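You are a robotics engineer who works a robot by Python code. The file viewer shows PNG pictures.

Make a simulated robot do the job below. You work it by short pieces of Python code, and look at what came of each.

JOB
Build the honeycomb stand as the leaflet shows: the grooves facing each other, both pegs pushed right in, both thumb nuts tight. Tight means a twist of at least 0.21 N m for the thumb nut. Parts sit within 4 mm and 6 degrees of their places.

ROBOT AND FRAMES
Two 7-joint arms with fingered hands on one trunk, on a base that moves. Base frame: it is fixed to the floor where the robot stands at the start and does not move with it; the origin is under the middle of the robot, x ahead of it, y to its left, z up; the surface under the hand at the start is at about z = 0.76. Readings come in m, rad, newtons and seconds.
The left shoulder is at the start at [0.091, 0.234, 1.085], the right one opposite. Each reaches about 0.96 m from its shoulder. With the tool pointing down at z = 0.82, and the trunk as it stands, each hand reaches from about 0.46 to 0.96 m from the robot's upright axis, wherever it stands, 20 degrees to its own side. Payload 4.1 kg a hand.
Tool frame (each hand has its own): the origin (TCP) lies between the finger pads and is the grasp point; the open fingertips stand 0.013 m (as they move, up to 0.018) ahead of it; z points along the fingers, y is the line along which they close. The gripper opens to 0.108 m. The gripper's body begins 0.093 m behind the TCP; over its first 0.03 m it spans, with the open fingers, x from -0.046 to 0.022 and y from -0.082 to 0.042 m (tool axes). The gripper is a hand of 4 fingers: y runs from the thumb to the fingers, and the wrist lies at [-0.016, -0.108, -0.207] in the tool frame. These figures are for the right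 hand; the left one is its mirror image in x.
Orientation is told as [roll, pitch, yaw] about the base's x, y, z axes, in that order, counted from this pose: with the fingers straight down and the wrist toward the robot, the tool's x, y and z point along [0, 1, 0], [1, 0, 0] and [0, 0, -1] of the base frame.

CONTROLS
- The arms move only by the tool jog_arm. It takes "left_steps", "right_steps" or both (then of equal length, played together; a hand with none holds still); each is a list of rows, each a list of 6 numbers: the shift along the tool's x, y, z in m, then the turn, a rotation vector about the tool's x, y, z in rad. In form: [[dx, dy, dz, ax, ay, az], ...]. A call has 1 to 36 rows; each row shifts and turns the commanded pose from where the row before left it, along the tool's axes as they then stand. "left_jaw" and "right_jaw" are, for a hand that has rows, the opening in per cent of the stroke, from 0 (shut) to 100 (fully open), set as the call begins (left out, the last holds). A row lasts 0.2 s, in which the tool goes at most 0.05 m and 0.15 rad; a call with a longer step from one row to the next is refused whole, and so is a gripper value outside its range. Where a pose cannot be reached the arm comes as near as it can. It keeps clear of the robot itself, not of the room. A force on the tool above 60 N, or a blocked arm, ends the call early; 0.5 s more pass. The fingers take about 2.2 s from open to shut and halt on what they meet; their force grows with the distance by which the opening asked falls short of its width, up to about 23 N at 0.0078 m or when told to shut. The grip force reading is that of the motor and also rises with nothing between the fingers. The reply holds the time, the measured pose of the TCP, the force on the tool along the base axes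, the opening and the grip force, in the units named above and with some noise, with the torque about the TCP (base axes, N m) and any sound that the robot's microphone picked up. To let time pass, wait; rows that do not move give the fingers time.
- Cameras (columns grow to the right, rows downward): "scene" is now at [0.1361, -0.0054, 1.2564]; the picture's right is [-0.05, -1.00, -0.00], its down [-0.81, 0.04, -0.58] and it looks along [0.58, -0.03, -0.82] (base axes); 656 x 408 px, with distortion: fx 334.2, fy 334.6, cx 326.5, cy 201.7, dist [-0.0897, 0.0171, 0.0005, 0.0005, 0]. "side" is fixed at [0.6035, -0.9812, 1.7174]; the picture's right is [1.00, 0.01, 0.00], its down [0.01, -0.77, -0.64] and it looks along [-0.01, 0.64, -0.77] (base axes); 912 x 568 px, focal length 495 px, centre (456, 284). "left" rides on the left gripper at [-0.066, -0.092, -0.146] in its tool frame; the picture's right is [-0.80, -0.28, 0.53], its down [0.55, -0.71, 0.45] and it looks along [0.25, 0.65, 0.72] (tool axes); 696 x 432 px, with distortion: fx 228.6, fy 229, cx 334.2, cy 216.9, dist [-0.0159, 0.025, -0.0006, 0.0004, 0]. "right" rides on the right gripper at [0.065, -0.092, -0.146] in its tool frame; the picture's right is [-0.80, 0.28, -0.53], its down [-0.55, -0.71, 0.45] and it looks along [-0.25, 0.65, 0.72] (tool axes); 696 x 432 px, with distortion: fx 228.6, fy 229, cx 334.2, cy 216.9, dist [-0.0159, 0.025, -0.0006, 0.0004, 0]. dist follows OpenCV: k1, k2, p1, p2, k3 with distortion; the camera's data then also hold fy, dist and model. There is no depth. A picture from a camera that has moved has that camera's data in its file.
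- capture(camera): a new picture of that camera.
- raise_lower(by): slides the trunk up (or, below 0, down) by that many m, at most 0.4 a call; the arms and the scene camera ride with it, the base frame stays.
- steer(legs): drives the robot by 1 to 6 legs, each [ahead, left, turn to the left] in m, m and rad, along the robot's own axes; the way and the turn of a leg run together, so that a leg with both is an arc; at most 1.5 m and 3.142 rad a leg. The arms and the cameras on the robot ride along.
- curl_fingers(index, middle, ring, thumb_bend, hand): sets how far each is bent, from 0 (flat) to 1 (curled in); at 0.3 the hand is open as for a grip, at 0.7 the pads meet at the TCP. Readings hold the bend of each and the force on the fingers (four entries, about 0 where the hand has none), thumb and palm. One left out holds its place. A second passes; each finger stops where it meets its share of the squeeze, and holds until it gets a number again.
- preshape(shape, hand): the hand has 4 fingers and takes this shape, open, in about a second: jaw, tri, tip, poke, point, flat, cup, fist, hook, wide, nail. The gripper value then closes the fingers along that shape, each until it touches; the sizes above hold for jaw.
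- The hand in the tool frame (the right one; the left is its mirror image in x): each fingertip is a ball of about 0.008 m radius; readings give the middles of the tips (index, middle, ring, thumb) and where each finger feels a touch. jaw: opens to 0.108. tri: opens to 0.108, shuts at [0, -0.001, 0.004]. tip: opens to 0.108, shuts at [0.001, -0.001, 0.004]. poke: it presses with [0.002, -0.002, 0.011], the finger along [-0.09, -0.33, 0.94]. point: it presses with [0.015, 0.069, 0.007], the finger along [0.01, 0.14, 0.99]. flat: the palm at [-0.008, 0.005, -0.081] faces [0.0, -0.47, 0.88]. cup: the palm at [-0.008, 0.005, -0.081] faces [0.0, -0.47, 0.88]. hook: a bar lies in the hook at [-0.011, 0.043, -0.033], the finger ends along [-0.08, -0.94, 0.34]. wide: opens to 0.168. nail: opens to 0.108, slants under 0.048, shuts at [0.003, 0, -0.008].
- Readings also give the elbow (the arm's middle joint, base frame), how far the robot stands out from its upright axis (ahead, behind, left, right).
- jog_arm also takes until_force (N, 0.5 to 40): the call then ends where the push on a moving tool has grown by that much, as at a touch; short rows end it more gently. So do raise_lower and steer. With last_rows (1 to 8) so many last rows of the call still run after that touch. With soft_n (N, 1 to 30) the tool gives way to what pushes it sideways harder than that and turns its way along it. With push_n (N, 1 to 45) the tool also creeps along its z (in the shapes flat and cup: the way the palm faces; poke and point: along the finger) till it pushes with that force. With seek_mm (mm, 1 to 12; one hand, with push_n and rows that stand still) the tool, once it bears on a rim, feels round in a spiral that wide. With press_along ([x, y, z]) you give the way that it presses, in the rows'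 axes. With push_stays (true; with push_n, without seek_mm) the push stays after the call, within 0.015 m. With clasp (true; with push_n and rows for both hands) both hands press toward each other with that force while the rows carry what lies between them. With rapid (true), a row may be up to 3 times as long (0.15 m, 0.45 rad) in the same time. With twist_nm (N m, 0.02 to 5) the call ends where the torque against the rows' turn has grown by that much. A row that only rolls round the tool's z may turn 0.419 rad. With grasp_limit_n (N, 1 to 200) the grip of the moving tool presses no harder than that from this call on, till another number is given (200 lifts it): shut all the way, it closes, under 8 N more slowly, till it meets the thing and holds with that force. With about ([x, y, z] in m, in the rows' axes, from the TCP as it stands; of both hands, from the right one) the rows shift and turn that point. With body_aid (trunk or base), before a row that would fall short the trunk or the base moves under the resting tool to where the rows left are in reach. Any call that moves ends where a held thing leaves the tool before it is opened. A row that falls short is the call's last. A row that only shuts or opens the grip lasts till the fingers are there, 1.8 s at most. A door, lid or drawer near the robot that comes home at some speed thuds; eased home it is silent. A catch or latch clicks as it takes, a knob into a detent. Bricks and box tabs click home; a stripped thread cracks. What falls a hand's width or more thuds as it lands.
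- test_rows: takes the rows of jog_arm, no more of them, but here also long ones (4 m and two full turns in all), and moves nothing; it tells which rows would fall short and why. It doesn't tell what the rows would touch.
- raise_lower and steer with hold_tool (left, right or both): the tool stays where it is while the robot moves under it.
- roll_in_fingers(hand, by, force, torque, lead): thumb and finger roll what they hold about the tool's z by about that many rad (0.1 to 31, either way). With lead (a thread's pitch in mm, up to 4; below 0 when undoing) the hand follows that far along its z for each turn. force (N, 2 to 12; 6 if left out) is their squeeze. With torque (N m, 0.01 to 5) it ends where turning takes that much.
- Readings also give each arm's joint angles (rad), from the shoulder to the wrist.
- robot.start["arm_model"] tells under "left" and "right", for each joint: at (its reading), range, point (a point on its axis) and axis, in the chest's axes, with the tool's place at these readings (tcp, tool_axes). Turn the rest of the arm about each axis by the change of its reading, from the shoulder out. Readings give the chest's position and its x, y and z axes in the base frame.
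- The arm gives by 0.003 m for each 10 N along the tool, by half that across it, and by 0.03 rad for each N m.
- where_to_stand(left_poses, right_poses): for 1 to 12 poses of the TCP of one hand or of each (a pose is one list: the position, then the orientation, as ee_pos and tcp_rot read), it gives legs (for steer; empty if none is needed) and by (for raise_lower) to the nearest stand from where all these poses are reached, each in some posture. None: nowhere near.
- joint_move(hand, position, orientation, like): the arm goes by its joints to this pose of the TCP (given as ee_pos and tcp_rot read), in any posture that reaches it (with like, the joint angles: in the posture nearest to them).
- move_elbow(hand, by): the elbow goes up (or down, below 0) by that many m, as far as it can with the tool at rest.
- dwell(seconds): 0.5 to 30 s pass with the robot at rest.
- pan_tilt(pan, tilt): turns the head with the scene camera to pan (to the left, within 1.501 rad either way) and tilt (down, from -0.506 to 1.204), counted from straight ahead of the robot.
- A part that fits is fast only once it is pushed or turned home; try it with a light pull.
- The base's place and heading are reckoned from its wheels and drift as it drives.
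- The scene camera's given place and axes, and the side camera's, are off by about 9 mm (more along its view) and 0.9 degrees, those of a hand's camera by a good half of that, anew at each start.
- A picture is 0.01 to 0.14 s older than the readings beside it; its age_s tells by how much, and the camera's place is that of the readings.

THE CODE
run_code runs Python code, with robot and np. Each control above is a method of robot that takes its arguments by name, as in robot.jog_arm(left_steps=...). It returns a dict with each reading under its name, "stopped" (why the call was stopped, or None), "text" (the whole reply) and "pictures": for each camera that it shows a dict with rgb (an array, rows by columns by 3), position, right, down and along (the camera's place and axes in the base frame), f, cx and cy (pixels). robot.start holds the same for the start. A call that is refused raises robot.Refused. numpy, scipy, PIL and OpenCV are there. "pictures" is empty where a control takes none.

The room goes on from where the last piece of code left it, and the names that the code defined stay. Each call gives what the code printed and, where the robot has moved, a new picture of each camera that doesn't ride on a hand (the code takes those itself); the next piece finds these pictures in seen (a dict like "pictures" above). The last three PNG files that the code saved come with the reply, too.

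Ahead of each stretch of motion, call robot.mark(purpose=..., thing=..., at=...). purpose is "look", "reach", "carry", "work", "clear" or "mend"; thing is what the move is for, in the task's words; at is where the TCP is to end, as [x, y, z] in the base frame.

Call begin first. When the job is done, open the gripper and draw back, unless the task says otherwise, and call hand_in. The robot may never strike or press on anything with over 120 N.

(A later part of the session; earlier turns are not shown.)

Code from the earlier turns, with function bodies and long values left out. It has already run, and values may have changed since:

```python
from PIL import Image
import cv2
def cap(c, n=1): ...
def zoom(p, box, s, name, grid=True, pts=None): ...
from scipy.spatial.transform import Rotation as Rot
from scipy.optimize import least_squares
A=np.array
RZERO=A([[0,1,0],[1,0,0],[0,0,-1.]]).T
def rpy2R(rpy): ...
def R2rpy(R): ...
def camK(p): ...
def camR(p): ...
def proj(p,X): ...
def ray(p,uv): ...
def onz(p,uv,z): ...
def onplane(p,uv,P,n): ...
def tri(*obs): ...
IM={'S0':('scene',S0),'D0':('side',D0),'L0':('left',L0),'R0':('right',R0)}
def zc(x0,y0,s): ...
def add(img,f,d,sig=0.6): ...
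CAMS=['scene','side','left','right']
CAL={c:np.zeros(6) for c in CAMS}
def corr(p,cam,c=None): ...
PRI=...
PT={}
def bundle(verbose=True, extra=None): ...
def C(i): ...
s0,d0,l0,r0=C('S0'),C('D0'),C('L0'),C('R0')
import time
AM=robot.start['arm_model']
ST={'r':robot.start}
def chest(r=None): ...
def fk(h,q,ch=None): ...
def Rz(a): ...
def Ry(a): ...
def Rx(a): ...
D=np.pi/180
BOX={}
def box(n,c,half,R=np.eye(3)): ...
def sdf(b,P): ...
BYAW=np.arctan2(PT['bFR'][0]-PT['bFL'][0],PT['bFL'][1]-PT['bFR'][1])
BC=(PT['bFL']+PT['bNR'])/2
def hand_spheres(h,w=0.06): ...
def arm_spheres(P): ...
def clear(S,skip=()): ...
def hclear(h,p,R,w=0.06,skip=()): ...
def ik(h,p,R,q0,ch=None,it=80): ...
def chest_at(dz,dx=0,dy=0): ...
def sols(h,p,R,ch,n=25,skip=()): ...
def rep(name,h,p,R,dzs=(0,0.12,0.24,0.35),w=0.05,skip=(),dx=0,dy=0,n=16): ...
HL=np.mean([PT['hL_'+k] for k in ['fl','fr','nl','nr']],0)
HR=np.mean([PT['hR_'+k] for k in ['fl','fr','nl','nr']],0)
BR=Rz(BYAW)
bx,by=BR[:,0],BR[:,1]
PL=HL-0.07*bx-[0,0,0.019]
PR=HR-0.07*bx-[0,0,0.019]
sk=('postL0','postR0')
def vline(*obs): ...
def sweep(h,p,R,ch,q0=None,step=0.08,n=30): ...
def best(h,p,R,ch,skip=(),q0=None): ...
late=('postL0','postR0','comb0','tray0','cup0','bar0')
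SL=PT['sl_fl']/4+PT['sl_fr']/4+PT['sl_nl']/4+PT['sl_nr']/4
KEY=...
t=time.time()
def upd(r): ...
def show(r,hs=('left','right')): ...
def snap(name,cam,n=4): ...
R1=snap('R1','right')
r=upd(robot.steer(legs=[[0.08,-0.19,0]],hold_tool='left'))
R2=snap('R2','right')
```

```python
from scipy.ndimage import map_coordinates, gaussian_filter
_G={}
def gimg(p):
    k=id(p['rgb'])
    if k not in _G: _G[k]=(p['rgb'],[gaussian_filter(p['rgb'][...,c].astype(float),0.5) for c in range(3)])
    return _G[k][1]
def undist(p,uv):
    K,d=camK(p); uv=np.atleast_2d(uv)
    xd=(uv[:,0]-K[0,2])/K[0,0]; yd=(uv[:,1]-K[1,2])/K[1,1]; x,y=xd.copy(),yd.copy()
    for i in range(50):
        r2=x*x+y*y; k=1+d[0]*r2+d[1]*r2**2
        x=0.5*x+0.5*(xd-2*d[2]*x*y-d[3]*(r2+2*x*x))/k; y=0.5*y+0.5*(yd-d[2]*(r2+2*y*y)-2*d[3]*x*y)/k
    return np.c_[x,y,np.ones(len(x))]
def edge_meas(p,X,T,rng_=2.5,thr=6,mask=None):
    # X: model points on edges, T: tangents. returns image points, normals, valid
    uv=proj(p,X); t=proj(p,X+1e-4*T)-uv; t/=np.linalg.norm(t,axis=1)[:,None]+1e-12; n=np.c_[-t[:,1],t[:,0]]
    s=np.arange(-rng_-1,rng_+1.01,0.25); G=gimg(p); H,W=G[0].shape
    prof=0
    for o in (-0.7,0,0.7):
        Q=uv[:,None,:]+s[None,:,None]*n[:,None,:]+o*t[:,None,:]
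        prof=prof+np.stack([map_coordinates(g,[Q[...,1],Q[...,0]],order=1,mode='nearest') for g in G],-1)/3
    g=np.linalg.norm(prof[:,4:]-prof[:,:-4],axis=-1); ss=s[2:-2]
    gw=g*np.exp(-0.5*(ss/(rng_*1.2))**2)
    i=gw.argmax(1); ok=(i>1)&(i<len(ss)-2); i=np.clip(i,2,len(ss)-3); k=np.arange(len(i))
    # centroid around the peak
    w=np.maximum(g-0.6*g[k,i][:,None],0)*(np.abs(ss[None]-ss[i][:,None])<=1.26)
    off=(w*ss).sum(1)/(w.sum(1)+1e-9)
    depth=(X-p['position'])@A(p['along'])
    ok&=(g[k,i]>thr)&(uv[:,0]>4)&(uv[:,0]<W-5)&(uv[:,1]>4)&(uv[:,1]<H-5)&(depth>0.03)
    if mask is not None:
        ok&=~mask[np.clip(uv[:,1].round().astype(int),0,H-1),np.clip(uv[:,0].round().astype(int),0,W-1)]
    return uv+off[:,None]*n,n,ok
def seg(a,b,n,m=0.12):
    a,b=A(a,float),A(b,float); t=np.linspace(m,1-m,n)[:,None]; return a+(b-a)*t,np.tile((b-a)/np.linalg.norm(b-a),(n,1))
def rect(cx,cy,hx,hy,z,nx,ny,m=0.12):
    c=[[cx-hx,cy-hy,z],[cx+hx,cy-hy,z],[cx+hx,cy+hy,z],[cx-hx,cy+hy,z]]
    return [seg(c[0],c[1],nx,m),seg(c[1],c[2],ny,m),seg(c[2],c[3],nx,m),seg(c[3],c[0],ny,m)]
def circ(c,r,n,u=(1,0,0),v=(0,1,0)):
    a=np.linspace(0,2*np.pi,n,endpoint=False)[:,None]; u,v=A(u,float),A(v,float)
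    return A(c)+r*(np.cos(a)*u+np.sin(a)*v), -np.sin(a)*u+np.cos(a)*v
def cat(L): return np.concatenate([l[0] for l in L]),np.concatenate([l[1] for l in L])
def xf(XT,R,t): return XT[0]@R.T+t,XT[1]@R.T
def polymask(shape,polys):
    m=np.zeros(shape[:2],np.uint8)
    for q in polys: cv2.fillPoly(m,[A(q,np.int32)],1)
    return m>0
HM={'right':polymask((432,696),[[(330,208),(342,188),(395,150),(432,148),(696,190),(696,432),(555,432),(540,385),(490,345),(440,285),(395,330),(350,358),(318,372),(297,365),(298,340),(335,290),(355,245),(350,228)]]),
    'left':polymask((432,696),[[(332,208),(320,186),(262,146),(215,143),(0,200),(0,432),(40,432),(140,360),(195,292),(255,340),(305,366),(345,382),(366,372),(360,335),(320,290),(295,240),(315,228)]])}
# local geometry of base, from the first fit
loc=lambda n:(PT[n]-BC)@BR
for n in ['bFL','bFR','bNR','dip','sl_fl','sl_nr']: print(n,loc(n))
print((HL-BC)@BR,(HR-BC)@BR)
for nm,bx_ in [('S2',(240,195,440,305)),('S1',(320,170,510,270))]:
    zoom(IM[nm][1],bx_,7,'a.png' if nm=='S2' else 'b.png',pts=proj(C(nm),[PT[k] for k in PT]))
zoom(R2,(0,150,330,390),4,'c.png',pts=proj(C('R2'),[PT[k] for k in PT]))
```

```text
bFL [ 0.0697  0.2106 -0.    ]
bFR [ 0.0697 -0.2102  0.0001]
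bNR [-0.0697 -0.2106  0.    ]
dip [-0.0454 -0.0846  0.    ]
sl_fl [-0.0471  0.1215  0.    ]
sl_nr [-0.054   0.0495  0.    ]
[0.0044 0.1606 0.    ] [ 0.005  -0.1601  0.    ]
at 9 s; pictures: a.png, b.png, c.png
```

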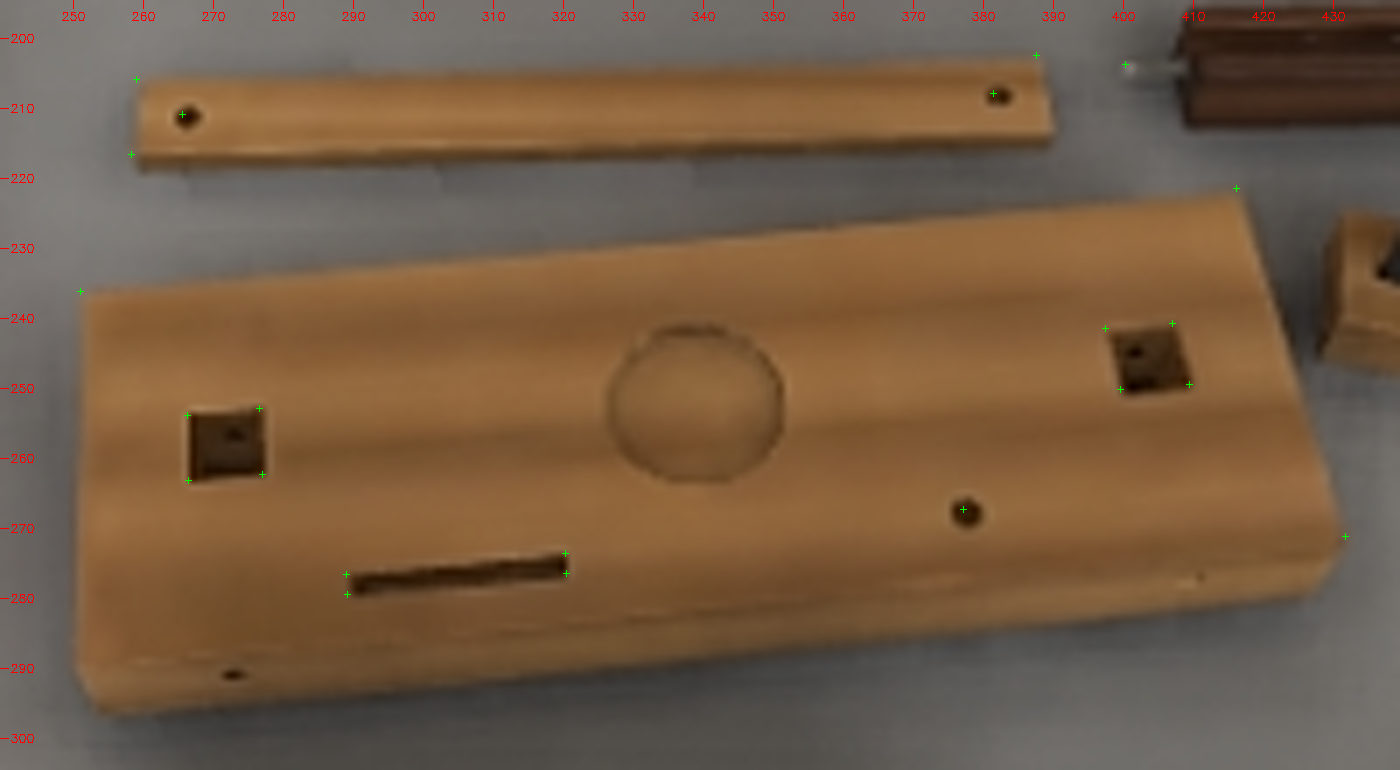

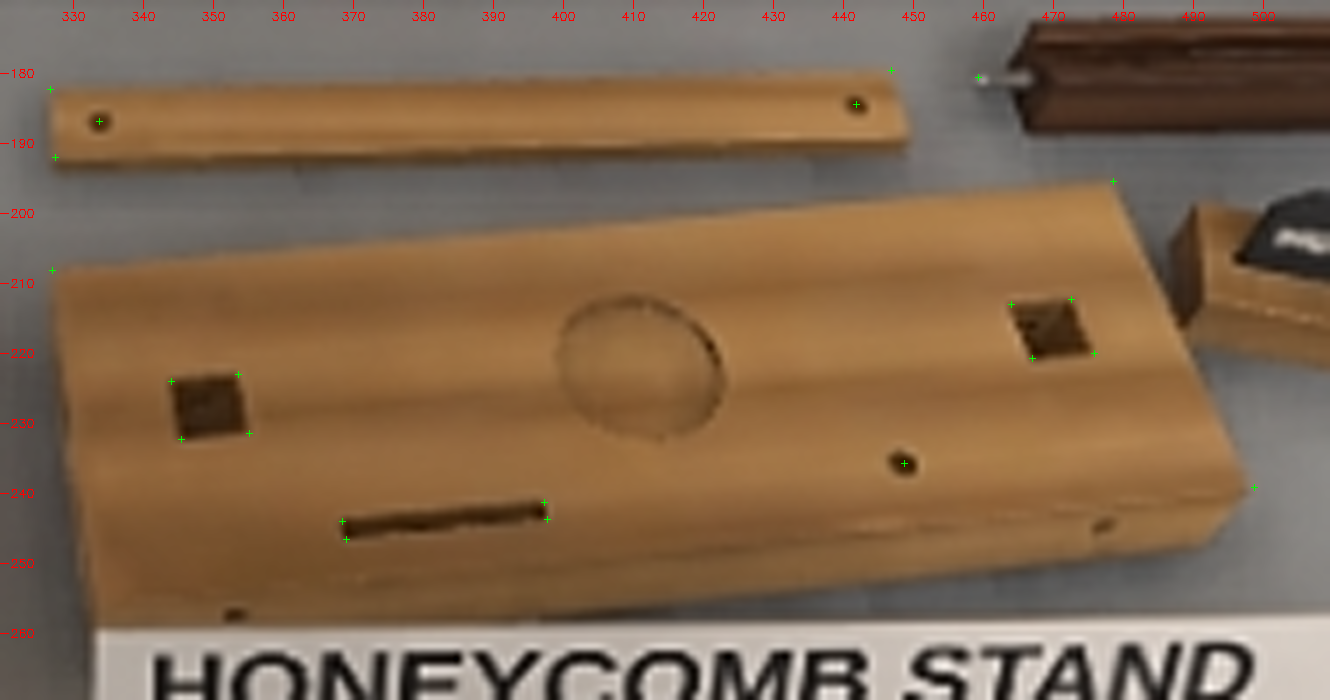

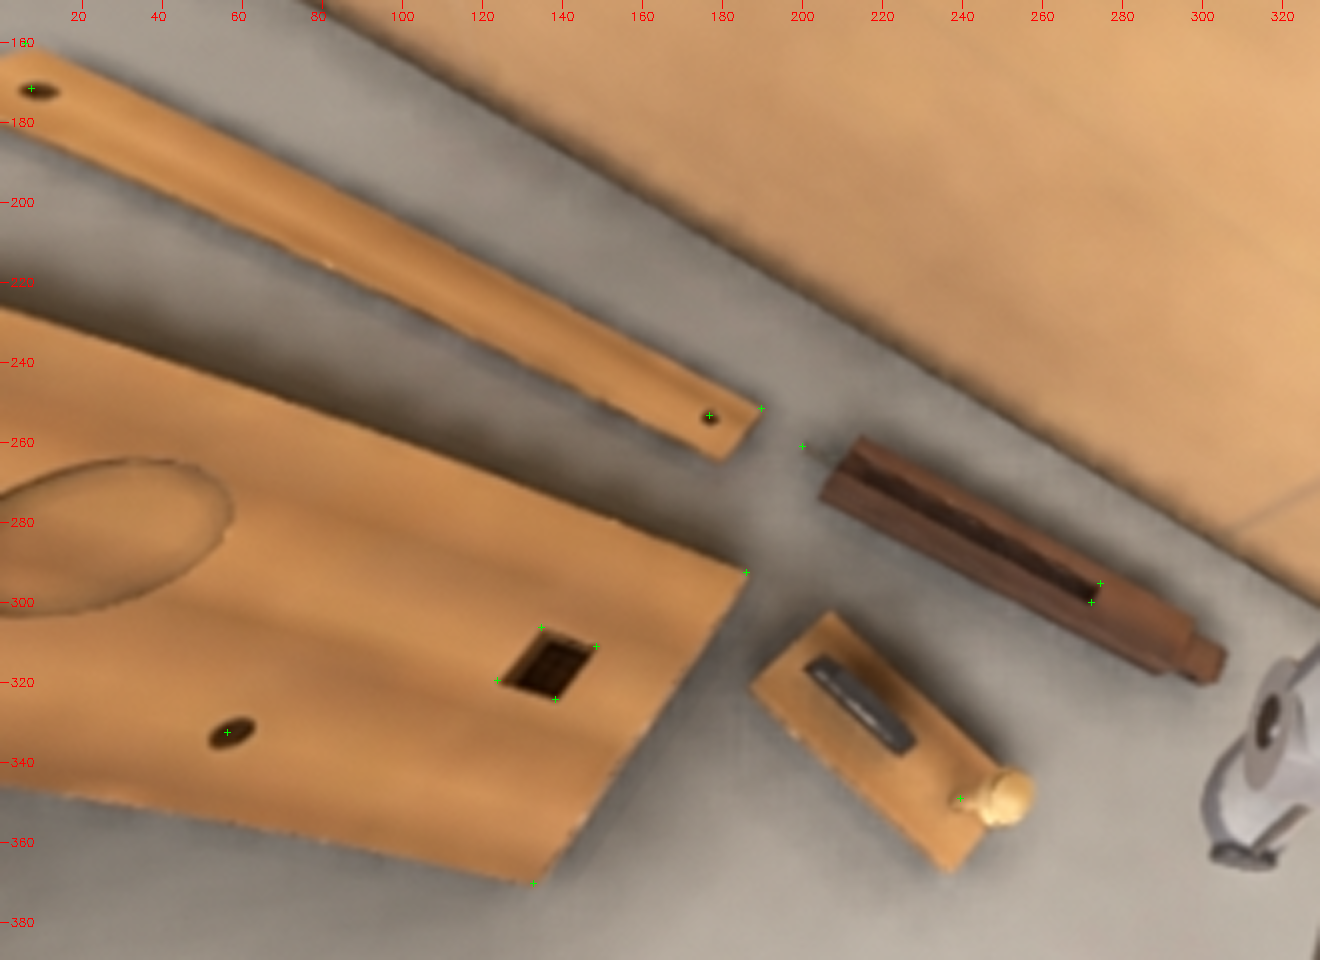

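```python
def box_edges(c,h,n=(4,8,3),m=0.15):
    c,h=A(c,float),A(h,float); out=[]
    for ax in range(3):
        if n[ax]==0: continue
        i,j=[k for k in range(3) if k!=ax]
        for si in (-1,1):
            for sj in (-1,1):
                a=c.copy(); a[i]+=si*h[i]; a[j]+=sj*h[j]; b=a.copy(); a[ax]-=h[ax]; b[ax]+=h[ax]
                X,T=seg(a,b,n[ax],m if n[ax]<8 else 0.05); n1=np.zeros(3); n1[i]=si; n2=np.zeros(3); n2[j]=sj
                out.append(np.c_[X,T,np.tile(n1,(len(X),1)),np.tile(n2,(len(X),1))])
    return np.concatenate(out)
def onface(L,nrm):
    X,T=cat(L); return np.c_[X,T,np.tile(nrm,(len(X),2))]
def place(E,R,t):
    return np.c_[E[:,:3]@R.T+t,E[:,3:6]@R.T,E[:,6:9]@R.T,E[:,9:12]@R.T]
def occluded(o,X,boxes):
    oc=np.zeros(len(X),bool)
    for c,h,R in boxes:
        a=(o-c)@R; d=(X-c)@R-a; hh=np.maximum(h-0.0004,1e-4)
        with np.errstate(divide='ignore',invalid='ignore'):
            t1=(-hh-a)/d; t2=(hh-a)/d
        tn=np.minimum(t1,t2).max(1); tf=np.maximum(t1,t2).min(1)
        oc|=(tn<tf)&(tn<1)&(tf>0)
    return oc
def occl_sph(o,X,S):
    d=X-o; L=np.linalg.norm(d,axis=1); d=d/L[:,None]; c=S[:,:3]-o
    t=d@c.T; d2=(c*c).sum(1)[None]-t*t
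    return ((d2<(S[:,3]+0.006)[None]**2)&(t>0.02)&(t<L[:,None])).any(1)
P0=dict(bx=0.5792,by=-0.2469,bz=0.8088,byaw=BYAW,bhx=0.07,bhy=0.21,bth=0.044,hx=0.005,hy=0.16,hs=0.0125,slx=-0.0505,sly=0.0855,slhx=0.0035,slhy=0.036,dx=-0.0454,dy=-0.0846,dr=0.005,rx=0.005,ry=0.0,rr=0.031,
  ax=0.737,ay=-0.2165,az=0.7688,ayaw=0.0,ahx=0.018,ahy=0.18,ath=0.01,ar=0.004,
  lx=0.6937,ly=0.309,lyaw=-0.024,qx=0.743,qy=-0.705,qyaw=0.0,pz=0.7758,pw=0.018,pd=0.017,pl=0.25,tw=0.012,tl=0.03,gw=0.0065,g0=0.07,
  ox=0.,oy=0.,oyaw=0.)
for c in CAMS:
    for i in range(6): P0[f'{c}{i}']=CAL[c][i]
def base_model(P):
    E=[box_edges([0,0,-P['bth']/2],[P['bhx'],P['bhy'],P['bth']/2],(8,20,0))]
    L=rect(P['hx'],P['hy'],P['hs'],P['hs'],0,4,4,0.2)+rect(P['hx'],-P['hy'],P['hs'],P['hs'],0,4,4,0.2)+rect(P['slx'],P['sly'],P['slhx'],P['slhy'],0,1,6,0.2)[1::2]
    L+=[seg([P['slx']-.001,P['sly']+s*P['slhy'],0],[P['slx']+.001,P['sly']+s*P['slhy'],0],2) for s in(-1,1)]
    L+=[circ([P['dx'],P['dy'],0],P['dr'],8),circ([P['rx'],P['ry'],0],P['rr'],16)]
    E.append(onface(L,[0,0,1])); R=Rz(P['byaw']); t=A([P['bx'],P['by'],P['bz']])
    return place(np.concatenate(E),R,t),[(t-[0,0,P['bth']/2],A([P['bhx'],P['bhy'],P['bth']/2]),R)]
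def bar_model(P,R=None,t=None):
    E=[box_edges([0,0,-P['ath']/2],[P['ahx'],P['ahy'],P['ath']/2],(3,16,0),0.25),onface([circ([0,s*P['hy'],0],P['ar'],8) for s in(-1,1)],[0,0,1])]
    if R is None: R=Rz(P['ayaw']); t=A([P['ax'],P['ay'],P['az']])
    return place(np.concatenate(E),R,t),[(t-R@[0,0,P['ath']/2],A([P['ahx'],P['ahy'],P['ath']/2]),R)]
# post frame: origin shoulder centre, z to the stud, y = groove side, x across
def post_model(P,R,t):
    bs=[([0,0,P['pl']/2],[P['pw'],P['pd'],P['pl']/2],(3,3,14)),([0,0,-P['tl']/2],[P['tw'],P['tw'],P['tl']/2],(3,3,3))]
    E=[box_edges(c,h,n,0.25) for c,h,n in bs]
    E[0]=E[0][~((E[0][:,2]>P['pl']-1e-6)&(E[0][:,1]>P['pd']-1e-6)&(np.abs(E[0][:,0])<0.004))]
    E[1]=E[1][E[1][:,2]<-1e-6]
    E.append(onface([seg([s*P['gw'],P['pd'],P['g0']],[s*P['gw'],P['pd'],P['pl']],10,0.06) for s in(-1,1)]+[seg([-.002,P['pd'],P['g0']],[.002,P['pd'],P['g0']],2)],[0,1,0]))
    return place(np.concatenate(E),R,t),[(t+R@c,A(h),R) for c,h,n in bs]
RPL=A([[1,0,0],[0,0,1],[0,-1,0.]]).T   # left post lying: stud to -y
RPR=A([[-1,0,0],[0,0,1],[0,1,0.]]).T
OBJ={'base':base_model,'bar':bar_model,
     'postL0':lambda P:post_model(P,Rz(P['lyaw'])@RPL,A([P['lx'],P['ly'],P['pz']])),
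     'postR0':lambda P:post_model(P,Rz(P['qyaw'])@RPR,A([P['qx'],P['qy'],P['pz']]))}
PRE={'S0','R0','L0','S1','R1','L1'}
def camP(i,P):
    cam,p=IM[i]; q=corr(p,cam,A([P[f'{cam}{k}']+P.get(f'j{i}_{k}',0) for k in range(6)]))
    if i in PRE:
        R=Rz(P['oyaw']); q['position']=R@q['position']+[P['ox'],P['oy'],0]
        for k in ['right','down','along']: q[k]=R@q[k]
    return q
ROB={}   # readings at the time of each picture
def robot_spheres(r,cam):
    S=[]
    for h in ['left','right']:
        if h==cam: continue
        ch=chest(r); S.append(arm_spheres(fk(h,r[h+'_joint angles'],ch)[2])); H=hand_spheres(h,r[h+'_gripper_width']).copy()
        H[:,:3]=H[:,:3]@rpy2R(r[h+'_tcp_rot']).T+r[h+'_ee_pos']; S.append(H)
    return np.concatenate(S)
def matches(i,objs,P,rng_,occ,thr=6,mask=None):
    cam=IM[i][0]; q=camP(i,P); o=q['position']; ms=[OBJ[k](P) for k in objs]
    E=np.concatenate([m[0] for m in ms]); bxs=sum([m[1] for m in ms],[])+[BOX[k] for k in occ]
    v=o-E[:,:3]; v/=np.linalg.norm(v,axis=1)[:,None]; d1=(v*E[:,6:9]).sum(1); d2=(v*E[:,9:12]).sum(1)
    vis=(np.maximum(d1,d2)>0.08)&~occluded(o,E[:,:3],bxs)&(np.abs((v*E[:,3:6]).sum(1))<0.97)&(v@q['along']<-0.3)
    if i in ROB: vis&=~occl_sph(o,E[:,:3],robot_spheres(ROB[i],cam))
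    crease=(np.minimum(d1,d2)>0)&(np.abs((E[:,6:9]*E[:,9:12]).sum(1))<0.5)
    uv,n,ok=edge_meas(q,E[:,:3],E[:,3:6],rng_,thr,mask if mask is not None else HM.get(cam))
    ok&=vis
    return np.where(ok)[0],uv[ok],n[ok],np.where(crease[ok],0.4,1.0)
def efit(views,P,free,prior,rngs=(2.5,1.5,1.2),sig=0.35,extra=None,verbose=True,thr=6):
    P=dict(P); Pp=dict(P)
    for rg in rngs:
        M={i:matches(i,v[0],P,rg,v[1],thr,v[2] if len(v)>2 else None) for i,v in views.items()}
        def res(x,per=False):
            Q=dict(P); Q.update(zip(free,x)); cache={}; r=[]
            for i,v in views.items():
                for k in v[0]:
                    if k not in cache: cache[k]=OBJ[k](Q)[0][:,:3]
                idx,uv,n,w=M[i]
                if len(idx)==0: r.append(np.zeros(0)); continue
                X=np.concatenate([cache[k] for k in v[0]])[idx]
                r.append(((proj(camP(i,Q),X)-uv)*n).sum(1)*w/sig)
            if per: return r
            r.append(A([(Q[k]-prior[k][0])/prior[k][1] if k in prior else (Q[k]-Pp[k])/0.01 for k in free]))
            if extra: r.append(A(extra(Q)))
            return np.concatenate(r)
        nm=sum(len(M[i][0]) for i in views)
        def loss(z):
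            rho=np.empty((3,len(z))); rho[0]=z; rho[1]=1; rho[2]=0; zz=z[:nm]
            rho[0,:nm]=np.log1p(zz); rho[1,:nm]=1/(1+zz); rho[2,:nm]=-1/(1+zz)**2*0.0
            return rho
        s=least_squares(res,[P[k] for k in free],x_scale=0.001,loss=loss,f_scale=1.3,max_nfev=15)
        P.update(zip(free,s.x))
    sd=dict(zip(free,np.sqrt(np.diag(np.linalg.inv(s.jac.T@s.jac)))))
    if verbose:
        print({i:(len(x),round(float(np.median(np.abs(x))*sig),2) if len(x) else None) for i,x in zip(views,res(s.x,True))})
        print(' '.join(f'{k}={P[k]:.4f}({sd[k]*1e3:.1f})' for k in free if not k.startswith('j')))
    return P
def overlay(i,objs,P,bx_,s,name,occ=(),rg=1.2):
    q=camP(i,P); idx,uv,n,w=matches(i,objs,P,rg,occ); X=np.concatenate([OBJ[k](P)[0][:,:3] for k in objs])
    zoom(q,bx_,s,name,pts=proj(q,X[idx]))
ROB['D0']=ROB['S0']=robot.start; ROB['D2']=ROB['S2']=ST['r']
allo=['base','bar','postL0','postR0']; occ0=['easel','comb0','dipper0','sign0','holder']
VIEWS={i:(allo,occ0) for i in ['S0','S1','S2','R0','R1','R2','L0','L1','L2','D1','D2']}
VIEWS['D1']=(['base','bar','postR0'],occ0)
PRIOR={f'{c}{k}':(0,PRI[c][k]*1.2) for c in CAMS for k in range(6)}
PRIOR.update(ox=(0,0.003),oy=(0,0.003),oyaw=(0,0.004))
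def addjit(P,i):
    if IM[i][0]=='side': return
    for k in range(6):
        P.setdefault(f'j{i}_{k}',0.); PRIOR[f'j{i}_{k}']=(0,0.0003 if k<3 else 0.001)
for i in VIEWS: addjit(P0,i)
t=time.time(); P1=efit(VIEWS,P0,list(P0),PRIOR); print(time.time()-t)
overlay('R2',allo,P1,(0,150,330,390),4,'a.png',occ0); overlay('D2',allo,P1,(400,220,570,530),4,'b.png',occ0); overlay('S2',allo,P1,(100,180,520,310),3,'c.png',occ0)
```

```text
{'S0': (296, 0.11), 'S1': (380, 0.12), 'S2': (386, 0.11), 'R0': (233, 0.08), 'R1': (260, 0.08), 'R2': (213, 0.12), 'L0': (133, 0.09), 'L1': (130, 0.08), 'L2': (131, 0.07), 'D1': (300, 0.12), 'D2': (280, 0.14)}
bx=0.5772(2.3) by=-0.2466(2.1) bz=0.8094(2.4) byaw=0.0684(2.3) bhx=0.0701(0.1) bhy=0.2103(0.3) bth=0.0413(0.4) hx=0.0050(0.1) hy=0.1601(0.2) hs=0.0123(0.0) slx=-0.0499(0.1) sly=0.0852(0.2) slhx=0.0035(0.1) slhy=0.0360(0.1) dx=-0.0451(0.2) dy=-0.0850(0.2) dr=0.0047(0.1) rx=0.0051(0.1) ry=0.0000(0.1) rr=0.0313(0.1) ax=0.7345(2.3) ay=-0.2172(2.1) az=0.7696(2.5) ayaw=-0.0013(2.3) ahx=0.0181(0.1) ahy=0.1799(0.3) ath=0.0004(0.2) ar=0.0042(0.1) lx=0.6926(2.6) ly=0.3092(2.3) lyaw=-0.0262(2.3) qx=0.7398(2.5) qy=-0.7030(2.2) qyaw=-0.0060(2.3) pz=0.7760(2.5) pw=0.0179(0.1) pd=0.0178(0.1) pl=0.2497(0.4) tw=0.0119(0.1) tl=0.0327(0.3) gw=0.0067(0.1) g0=0.0698(0.3) ox=-0.0001(0.5) oy=0.0005(0.6) oyaw=-0.0025(0.7) scene0=-0.0000(2.3) scene1=-0.0068(2.2) scene2=-0.0208(2.6) scene3=0.0143(1.6) scene4=0.0000(1.5) scene5=-0.0167(1.9) side0=-0.0019(2.9) side1=0.0019(2.4) side2=0.0014(2.6) side3=0.0071(1.0) side4=0.0013(1.9) side5=-0.0050(2.2) left0=0.0046(2.3) left1=0.0012(2.2) left2=0.0082(2.6) left3=-0.0056(1.9) left4=0.0040(3.0) left5=0.0035(2.1) right0=-0.0001(2.2) right1=-0.0028(2.1) right2=-0.0024(2.5) right3=-0.0040(1.8) right4=-0.0044(1.4) right5=0.0010(1.8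)
48.2458860874176
at 9 s; pictures: a.png, b.png, c.png
```

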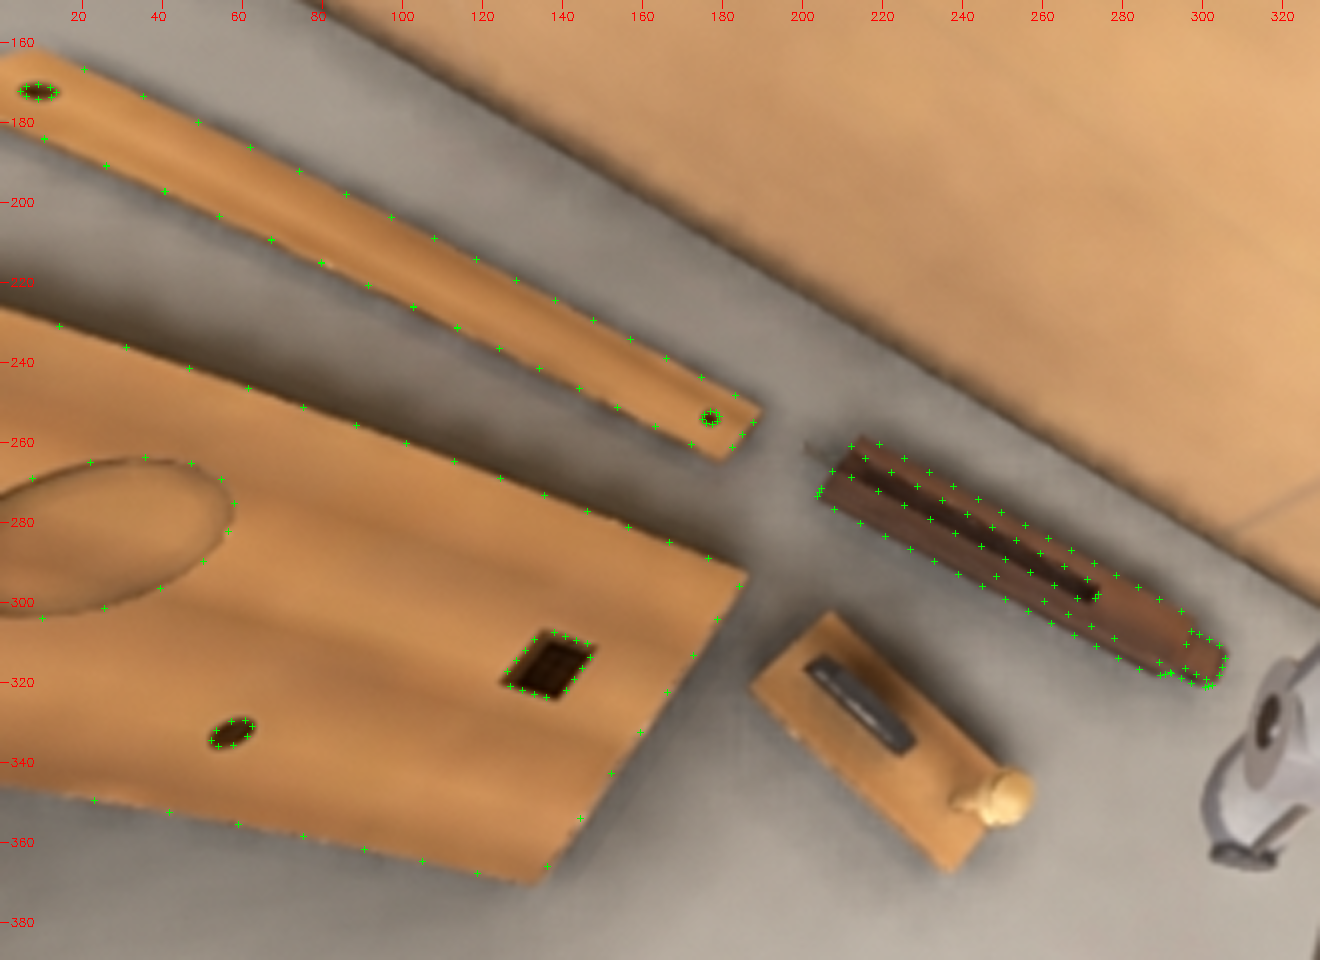

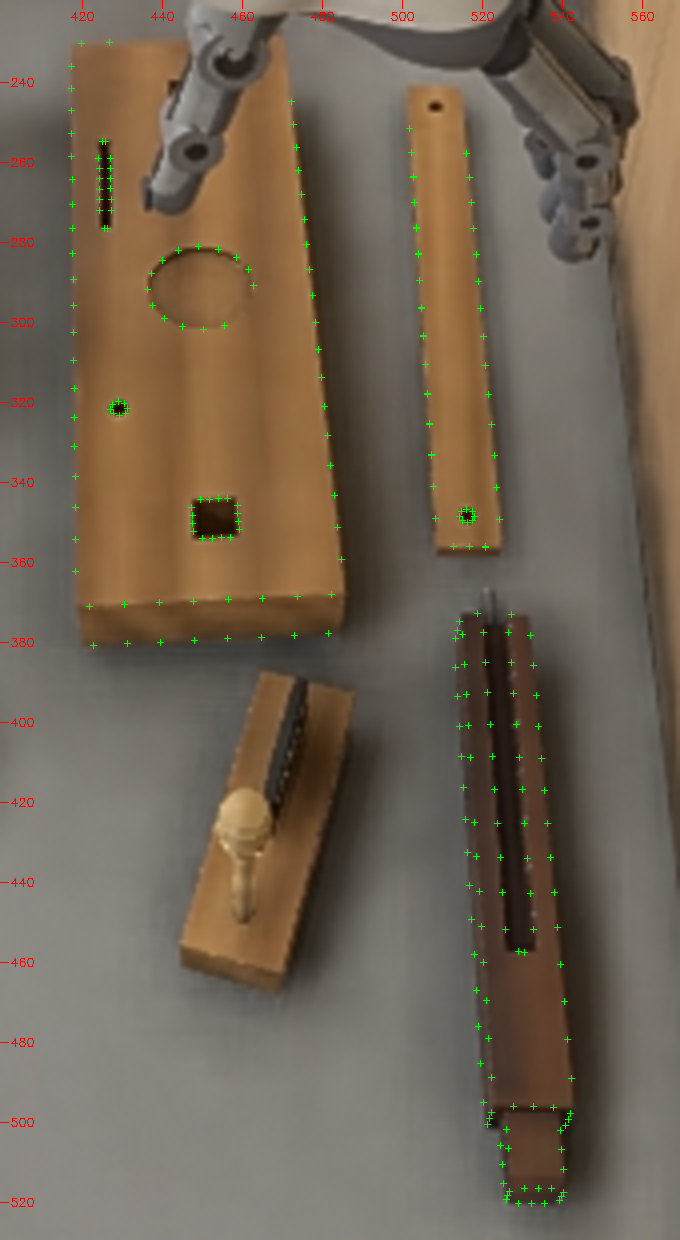

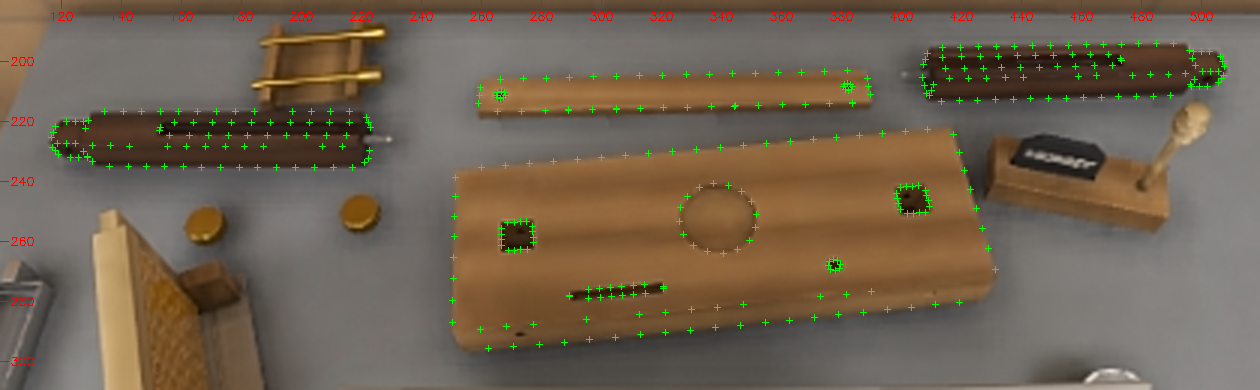

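```python
P=dict(P1); P['ath']=0.010; P['pd']=P['pw']=0.018; P['pl']=0.25; P['tw']=0.012
def bar_model(P,R=None,t=None):
    E=[onface(rect(0,0,P['ahx'],P['ahy'],0,3,16,0.15)+[circ([0,s*P['hy'],0],P['ar'],8) for s in(-1,1)],[0,0,1])]
    if R is None: R=Rz(P['ayaw']); t=A([P['ax'],P['ay'],P['az']])
    return place(np.concatenate(E),R,t),[(t-R@[0,0,P['ath']/2],A([P['ahx'],P['ahy'],P['ath']/2]),R)]
OBJ['bar']=bar_model
def syncP():
    global BC,BR,BYAW,bx,by,HL,HR
    for c in CAMS: CAL[c]=A([P[f'{c}{k}'] for k in range(6)])
    BC=A([P['bx'],P['by'],P['bz']]); BYAW=P['byaw']; BR=Rz(BYAW); bx,by=BR[:,0],BR[:,1]
    HL=BC+BR@[P['hx'],0.16,0]; HR=BC+BR@[P['hx'],-0.16,0]
syncP()
def pose(h,r=None):
    r=r or ST['r']; return A(r[h+'_ee_pos'],float),rpy2R(r[h+'_tcp_rot'])
def now(n=4):
    rs=[robot.capture(camera='scene') for _ in range(n)]
    r=dict(rs[-1])
    if 'left_ee_pos' not in r: return ST['r']
    for k in ['ee_pos','tcp_rot','force','ft_torque']:
        for h in ['left','right']: r[f'{h}_{k}']=np.mean([x[f'{h}_{k}'] for x in rs],0)
    return r
from scipy.interpolate import PchipInterpolator
def spline(way,v=0.04,w=0.12,ease=True,n=None):
    # way: list of (p,R); returns list of poses (without the first)
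    ps=A([x[0] for x in way],float); Rs=[x[1] for x in way]
    rv=[Rot.from_matrix(Rs[i].T@Rs[i+1]).as_rotvec() for i in range(len(way)-1)]
    d=[max(np.linalg.norm(ps[i+1]-ps[i])/v,np.linalg.norm(rv[i])/w,1e-3) for i in range(len(way)-1)]
    s=np.r_[0,np.cumsum(d)]; f=PchipInterpolator(s,ps) if len(way)>2 else (lambda u:ps[0]+(ps[1]-ps[0])*u/s[-1])
    N=n or max(1,int(np.ceil(s[-1]))+(2 if ease and s[-1]>1 else 0))
    while True:
        wt=np.ones(N)
        if ease and N>=3: wt[0]=wt[-1]=0.45
        if ease and N>=6: wt[1]=wt[-2]=0.8
        u=np.cumsum(wt)/wt.sum()*s[-1]; out=[]
        for x in u:
            i=min(np.searchsorted(s,x,side='right')-1,len(d)-1)
            out.append((A(f(min(x,s[-1]))),Rs[i]@Rot.from_rotvec(rv[i]*(x-s[i])/d[i]).as_matrix()))
        rw=A(torows(way[0],out))
        if np.linalg.norm(rw[:,:3],axis=1).max()<0.049 and np.linalg.norm(rw[:,3:],axis=1).max()<0.147: return out
        N+=1
def torows(st,poses):
    p,R=st; rows=[]
    for q,Q in poses:
        rows.append([float(x) for x in np.r_[R.T@(q-p),Rot.from_matrix(R.T@Q).as_rotvec()]]); p,R=q,Q
    return rows
HELD={'left':None,'right':None}
def simulate(h,poses,skip=(),w=0.05,q0=None,verbose=True,hskip=()):
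    q=A(ST['r'][h+'_joint angles']) if q0 is None else A(q0); lo,hi=A(AM[h]['range']).T; wa=(9,);wh=(9,);wo=(9,); bad=[];mg=9
    for k,(p,R) in enumerate(poses):
        q,ok=ik(h,p,R,q); 
        if not ok: bad.append(k)
        Pj=fk(h,q)[2]; wa=min(wa,clear(arm_spheres(Pj),skip)+(k,)); wh=min(wh,hclear(h,p,R,w,tuple(skip)+tuple(hskip))+(k,)); mg=min(mg,np.minimum(q-lo,hi-q).min())
        if HELD[h] is not None:
            S=HELD[h].copy(); S[:,:3]=S[:,:3]@R.T+p; wo=min(wo,clear(S,tuple(skip)+tuple(hskip))+(k,))
    if verbose: print(h,'rows',len(poses),'arm',wa,'hand',wh,'held',wo,'bad',bad,'marg',round(mg,2),'q',np.round(q,2),'elb',np.round(Pj[3],3))
    return q
def go(h,way,jaw=None,v=0.04,w=0.12,ease=True,n=None,tail=0,**kw):
    st=pose(h); ps=spline([st]+list(way),v,w,ease,n); rows=torows(st,ps)+[[0.]*6]*tail
    for i in range(0,len(rows),36):
        a={h+'_steps':rows[i:i+36]}
        if jaw is not None and i==0: a[h+'_jaw']=jaw
        r=upd(robot.jog_arm(**a,**kw))
        if r['stopped']: break
    p,R=pose(h); print('  go',h,len(rows),'rows; stopped',r['stopped'],'err',np.round((p-way[-1][0])*1e3,1),np.round(Rot.from_matrix(R@way[-1][1].T).as_rotvec()/D,1),'F',r[h+'_force'],'w',r[h+'_gripper_width'],'q',r[h+'_joint angles'],'elb',r[h+'_elbow'], r.get('sound',''))
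    return r
print(robot.capture(camera='scene').keys())
sav={k:BOX.pop(k) for k in ['postL','postR','frame']}
RP0=Rz(P['qyaw'])@RPR; tP0=A([P['qx'],P['qy'],P['pz']])
for tl in [35,40,45]:
    Rg=Rz(P['qyaw'])@Rx(-tl*D)@RZERO; pg=tP0+RP0@[0,0.007,0.118]
    ps=spline([pose('right'),(pg-0.09*Rg[:,2],Rg),(pg,Rg)]); q=simulate('right',ps,hskip=('postR0',))
    Rf=BR@Rx((90-tl)*D)@RZERO; pf=HL+BR@[0,-0.007,0.118]
    ps=spline([(pg,Rg),(pg+[0,0,0.08],Rg),(A([0.66,-0.36,1.02]),BR@Rx(10*D)@RZERO),(pf+[0,0,0.06],Rf),(pf,Rf)]); q=simulate('right',ps,q0=q,hskip=('postR0',))
    for qq in sweep('right',pf,Rf,chest(),q)[::2]: 
        Pj=fk('right',qq)[2]; print('    ',np.round(qq,2),np.round(Pj[3],2),clear(arm_spheres(Pj))) if tl==40 else None
```

```text
dict_keys(['stopped', 'text', 'taken', 'pictures'])
right rows 15 arm (0.072, 'dipper0', 14) hand (0.008, 'table', 14) held (9,) bad [] marg 0.25 q [ 0.61  0.77 -1.23  1.38  0.03 -1.16  1.05] elb [ 0.374 -0.652  1.093]
right rows 21 arm (-0.053, 'easel', 17) hand (0.025, 'wall', 0) held (9,) bad [] marg 0.23 q [ 0.26  0.37 -0.96  1.99  0.12 -0.73  1.51] elb [ 0.269 -0.539  0.968]
right rows 15 arm (0.068, 'sign0', 14) hand (0.007, 'table', 14) held (9,) bad [] marg 0.25 q [ 0.65  0.74 -1.29  1.35  0.   -1.22  1.06] elb [ 0.384 -0.643  1.094]
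right rows 21 arm (-0.053, 'easel', 20) hand (0.025, 'table', 0) held (9,) bad [] marg 0.23 q [ 0.31  0.38 -1.    2.    0.09 -0.83  1.55] elb [ 0.287 -0.542  0.976]
     [ 1.08  0.64 -1.88  1.91 -0.44 -0.75  2.92] [ 0.49 -0.58  1.18] (0.048, 'easel')
     [ 0.93  0.65 -1.72  1.93 -0.36 -0.73  2.7 ] [ 0.46 -0.59  1.14] (0.048, 'easel')
     [ 0.8   0.64 -1.57  1.94 -0.27 -0.72  2.47] [ 0.43 -0.6   1.1 ] (0.047, 'easel')
     [ 0.67  0.6  -1.42  1.96 -0.18 -0.73  2.24] [ 0.4  -0.6   1.07] (0.017, 'easel')
     [ 0.54  0.55 -1.28  1.98 -0.08 -0.75  2.01] [ 0.36 -0.59  1.03] (-0.008, 'easel')
     [ 0.42  0.48 -1.14  1.99  0.01 -0.78  1.78] [ 0.32 -0.57  1.  ] (-0.03, 'easel')
     [ 0.31  0.38 -1.    2.    0.09 -0.83  1.55] [ 0.29 -0.54  0.98] (-0.053, 'easel')
     [ 0.21  0.27 -0.87  2.01  0.15 -0.9   1.32] [ 0.25 -0.5   0.95] (-0.04, 'easel')
     [ 0.11  0.13 -0.75  2.02  0.2  -0.97  1.09] [ 0.21 -0.46  0.94] (-0.039, 'easel')
     [ 0.03 -0.02 -0.62  2.02  0.23 -1.05  0.87] [ 0.18 -0.4   0.94] (-0.043, 'easel')
     [-0.04 -0.19 -0.51  2.02  0.23 -1.13  0.65] [ 0.16 -0.34  0.94] (-0.034, 'easel')
     [-0.1  -0.37 -0.39  2.01  0.22 -1.2   0.43] [ 0.15 -0.28  0.96] (-0.038, 'easel')
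right rows 15 arm (0.063, 'sign0', 14) hand (0.007, 'table', 14) held (9,) bad [] marg 0.24 q [ 0.68  0.72 -1.36  1.31 -0.02 -1.28  1.07] elb [ 0.393 -0.632  1.093]
right rows 22 arm (-0.046, 'easel', 21) hand (0.025, 'table', 0) held (9,) bad [] marg 0.23 q [ 0.37  0.39 -1.05  2.02  0.06 -0.94  1.58] elb [ 0.308 -0.542  0.984]
at 9 s; pictures: none, as the robot has not moved
```

```python
def snap(name,cam,n=4):
    p=cap(cam,n); IM[name]=(cam,p); ROB[name]=ST['r']; addjit(P,name); return p
TL=40*D
Rg=Rz(P['qyaw'])@Rx(-TL)@RZERO; pg=tP0+RP0@[0,0.007,0.118]
robot.mark(purpose='reach',thing='right post',at=list(pg))
r=upd(robot.preshape(shape='tri',hand='right')); print(r['right_fingertips'],r['right_bend'])
pre=pg+[0,0.03,0.075]
qs=simulate('right',spline([pose('right'),(pre,Rg)]),w=0.06)
r=go('right',[(pre,Rg)],jaw=56); print(r['right_fingertips'],r['right_bend'])
snap('R3','right'); snap('S3','scene'); snap('D3','side'); Image.fromarray(IM['R3'][1]['rgb']).save('a.png')
```

```text
[[0.0102, 0.061, 0.0027], [-0.01, 0.0616, 0.0037], [-0.0274, -0.0082, -0.0571], [-0.0069, -0.0601, 0.002]] [0.3, 0.3, 0.94, 0.31]
right rows 13 arm (0.125, 'dipper0', 12) hand (0.023, 'wall', 12) held (9,) bad [] marg 0.24 q [ 0.68  0.79 -1.21  1.57  0.06 -1.41  0.96] elb [ 0.391 -0.654  1.112]
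  go right 13 rows; stopped None err [-0.6  0.6 -1.1] [0.1 0.1 0.3] F [0.0, 0.0, 0.4] w 0.06 q [0.665, 0.792, -1.196, 1.595, 0.044, -1.422, 0.955] elb [0.3868, -0.6566, 1.1106] 
[[0.0098, 0.0384, 0.0047], [-0.01, 0.0383, 0.004], [-0.0279, -0.0075, -0.0597], [-0.0037, -0.0381, 0.0024]] [0.48, 0.48, 0.95, 0.48]
at 14 s; pictures: scene, side, a.png
```

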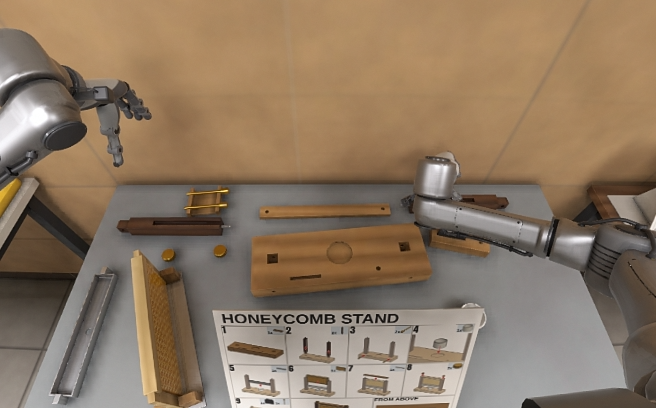

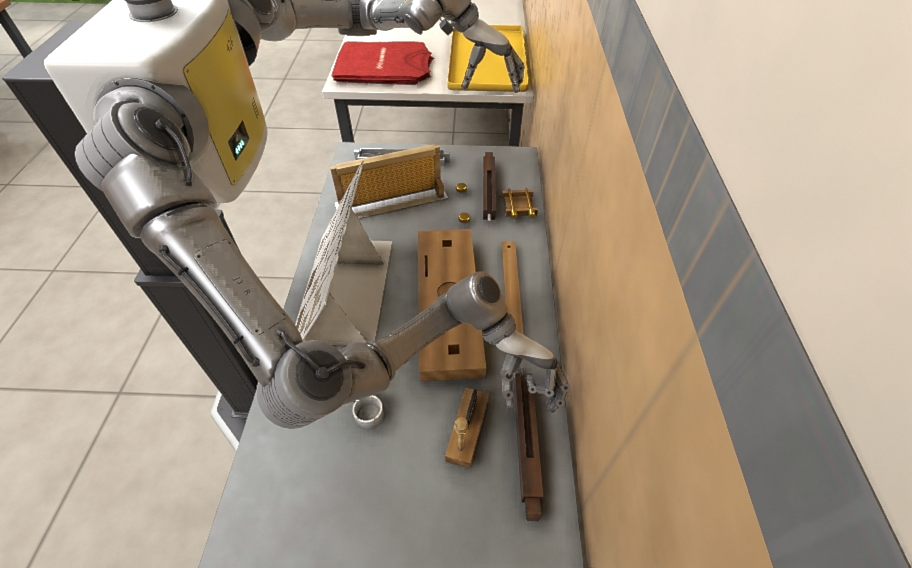

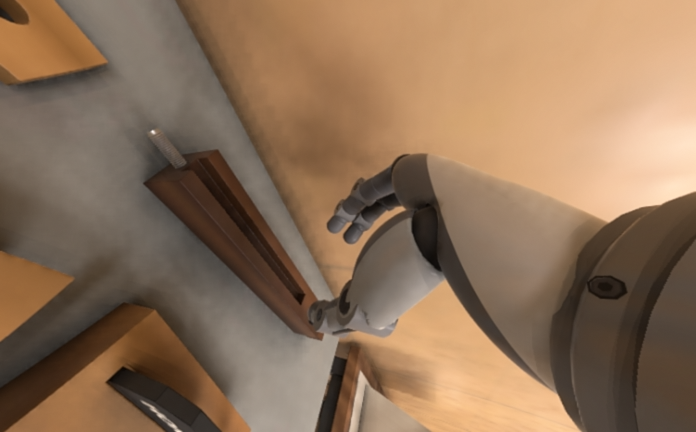

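```python
def handmask(i,grow=0.004):
    cam,p=IM[i]; r=ROB[i]; q=C(i); m=np.zeros(p['rgb'].shape[:2],np.uint8)
    if cam=='right': cv2.fillPoly(m,[A([(388,160),(432,148),(696,190),(696,432),(555,432),(540,385),(490,345),(440,290),(395,342),(350,335),(345,270),(365,230)],np.int32)],1)
    else: cv2.fillPoly(m,[A([(272,156),(215,143),(0,200),(0,432),(40,432),(140,360),(195,295),(255,345),(305,340),(315,275),(295,230)],np.int32)],1)
    pt,R=pose(cam,r); tips=A(r[cam+'_fingertips']); sx=1 if cam=='right' else -1
    for k,t in enumerate(tips):
        b=A([t[0],0.03,-0.08]) if k<3 else A([-0.003*sx,-0.04,-0.09]); mid=(b+t)/2+([0,0.012,0] if k<3 else [0,-0.004,0])
        for a_,b_,r0,r1 in [(t,mid,0.008,0.011),(mid,b,0.011,0.013)]:
            for s in np.linspace(0,1,8):
                X=pt+R@(a_*(1-s)+b_*s); d=np.linalg.norm(X-q['position']); u=proj(q,X)[0]
                cv2.circle(m,(int(u[0]),int(u[1])),int(229*(r0+(r1-r0)*s+grow)/d*1.05)+1,1,-1)
    return m>0
VIEWS['R3']=(allo,occ0,handmask('R3'))
for k in range(6): PRIOR[f'jR3_{k}']=(0,0.0003 if k<3 else 0.001)
CAMK=lambda *cs:[f'{c}{k}' for c in cs for k in range(6)]
JIT=lambda vs:[f'j{i}_{k}' for i in vs if IM[i][0]!='side' for k in range(6)]
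POSK=['bx','by','bz','byaw','ax','ay','az','ayaw','lx','ly','lyaw','qx','qy','qyaw','pz','ox','oy','oyaw']
# first pull in the new view by its own jitter
pr=dict(PRIOR); pr.update({f'jR3_{k}':(0,0.004 if k<3 else 0.01) for k in range(6)})
P=efit({'R3':VIEWS['R3']},P,JIT(['R3']),pr,rngs=(7,4,2)); print([round(P[k],4) for k in JIT(['R3'])])
t=time.time(); P=efit(VIEWS,P,POSK+['tl']+CAMK(*CAMS)+JIT(VIEWS),PRIOR,rngs=(1.5,)); print(time.time()-t); syncP()
print([round(P[k],4) for k in JIT(['R3'])])
def tipcircles(i):
    cam=IM[i][0]; r=ROB[i]; pt,R=pose(cam,r); q=C(i); out=[]
    for t in r[cam+'_fingertips']:
        X=pt+R@t; v=X-q['position']; v/=np.linalg.norm(v); u=np.cross(v,[0,0,1]); u/=np.linalg.norm(u); out.append(proj(q,circ(X,0.008,14,u,np.cross(v,u))[0]))
    return np.concatenate(out)
zoom(IM['R3'][1],(280,170,400,350),6,'a.png',pts=tipcircles('R3'))
overlay('R3',allo,P,(0,0,400,432),3,'b.png',occ0)
```

```text
{'R3': (81, 0.17)}

[np.float64(0.0014), np.float64(-0.0031), np.float64(-0.002), np.float64(-0.0018), np.float64(-0.006), np.float64(-0.0102)]
{'S0': (280, 0.12), 'S1': (359, 0.11), 'S2': (380, 0.12), 'R0': (217, 0.09), 'R1': (250, 0.09), 'R2': (196, 0.14), 'L0': (123, 0.11), 'L1': (118, 0.09), 'L2': (121, 0.07), 'D1': (276, 0.14), 'D2': (260, 0.15), 'R3': (81, 0.16)}
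bx=0.5762(2.2) by=-0.2497(0.7) bz=0.8117(0.8) byaw=0.0680(1.9) ax=0.7335(2.2) ay=-0.2204(0.7) az=0.7717(0.9) ayaw=-0.0016(2.0) lx=0.6918(2.5) ly=0.3064(0.7) lyaw=-0.0268(2.0) qx=0.7387(2.3) qy=-0.7066(0.7) qyaw=-0.0065(1.9) pz=0.7779(0.9) ox=0.0001(0.4) oy=0.0005(0.5) oyaw=-0.0028(0.7) tl=0.0325(0.2) scene0=0.0028(1.2) scene1=-0.0078(2.0) scene2=-0.0235(1.5) scene3=0.0138(1.3) scene4=0.0003(1.4) scene5=-0.0166(1.7) side0=-0.0021(2.8) side1=0.0022(1.3) side2=-0.0032(0.9) side3=0.0066(0.9) side4=0.0005(1.7) side5=-0.0039(1.8) left0=0.0058(1.3) left1=-0.0012(1.7) left2=0.0051(1.8) left3=-0.0063(1.7) left4=0.0043(2.7) left5=0.0040(1.8) right0=0.0030(1.1) right1=-0.0015(1.6) right2=-0.0042(1.5) right3=-0.0040(1.4) right4=-0.0038(1.1) right5=0.0005(1.6)
14.501262664794922
[np.float64(0.0), np.float64(0.0), np.float64(-0.0002), np.float64(0.0007), np.float64(-0.0002), np.float64(-0.0011)]
at 14 s; pictures: a.png, b.png
```

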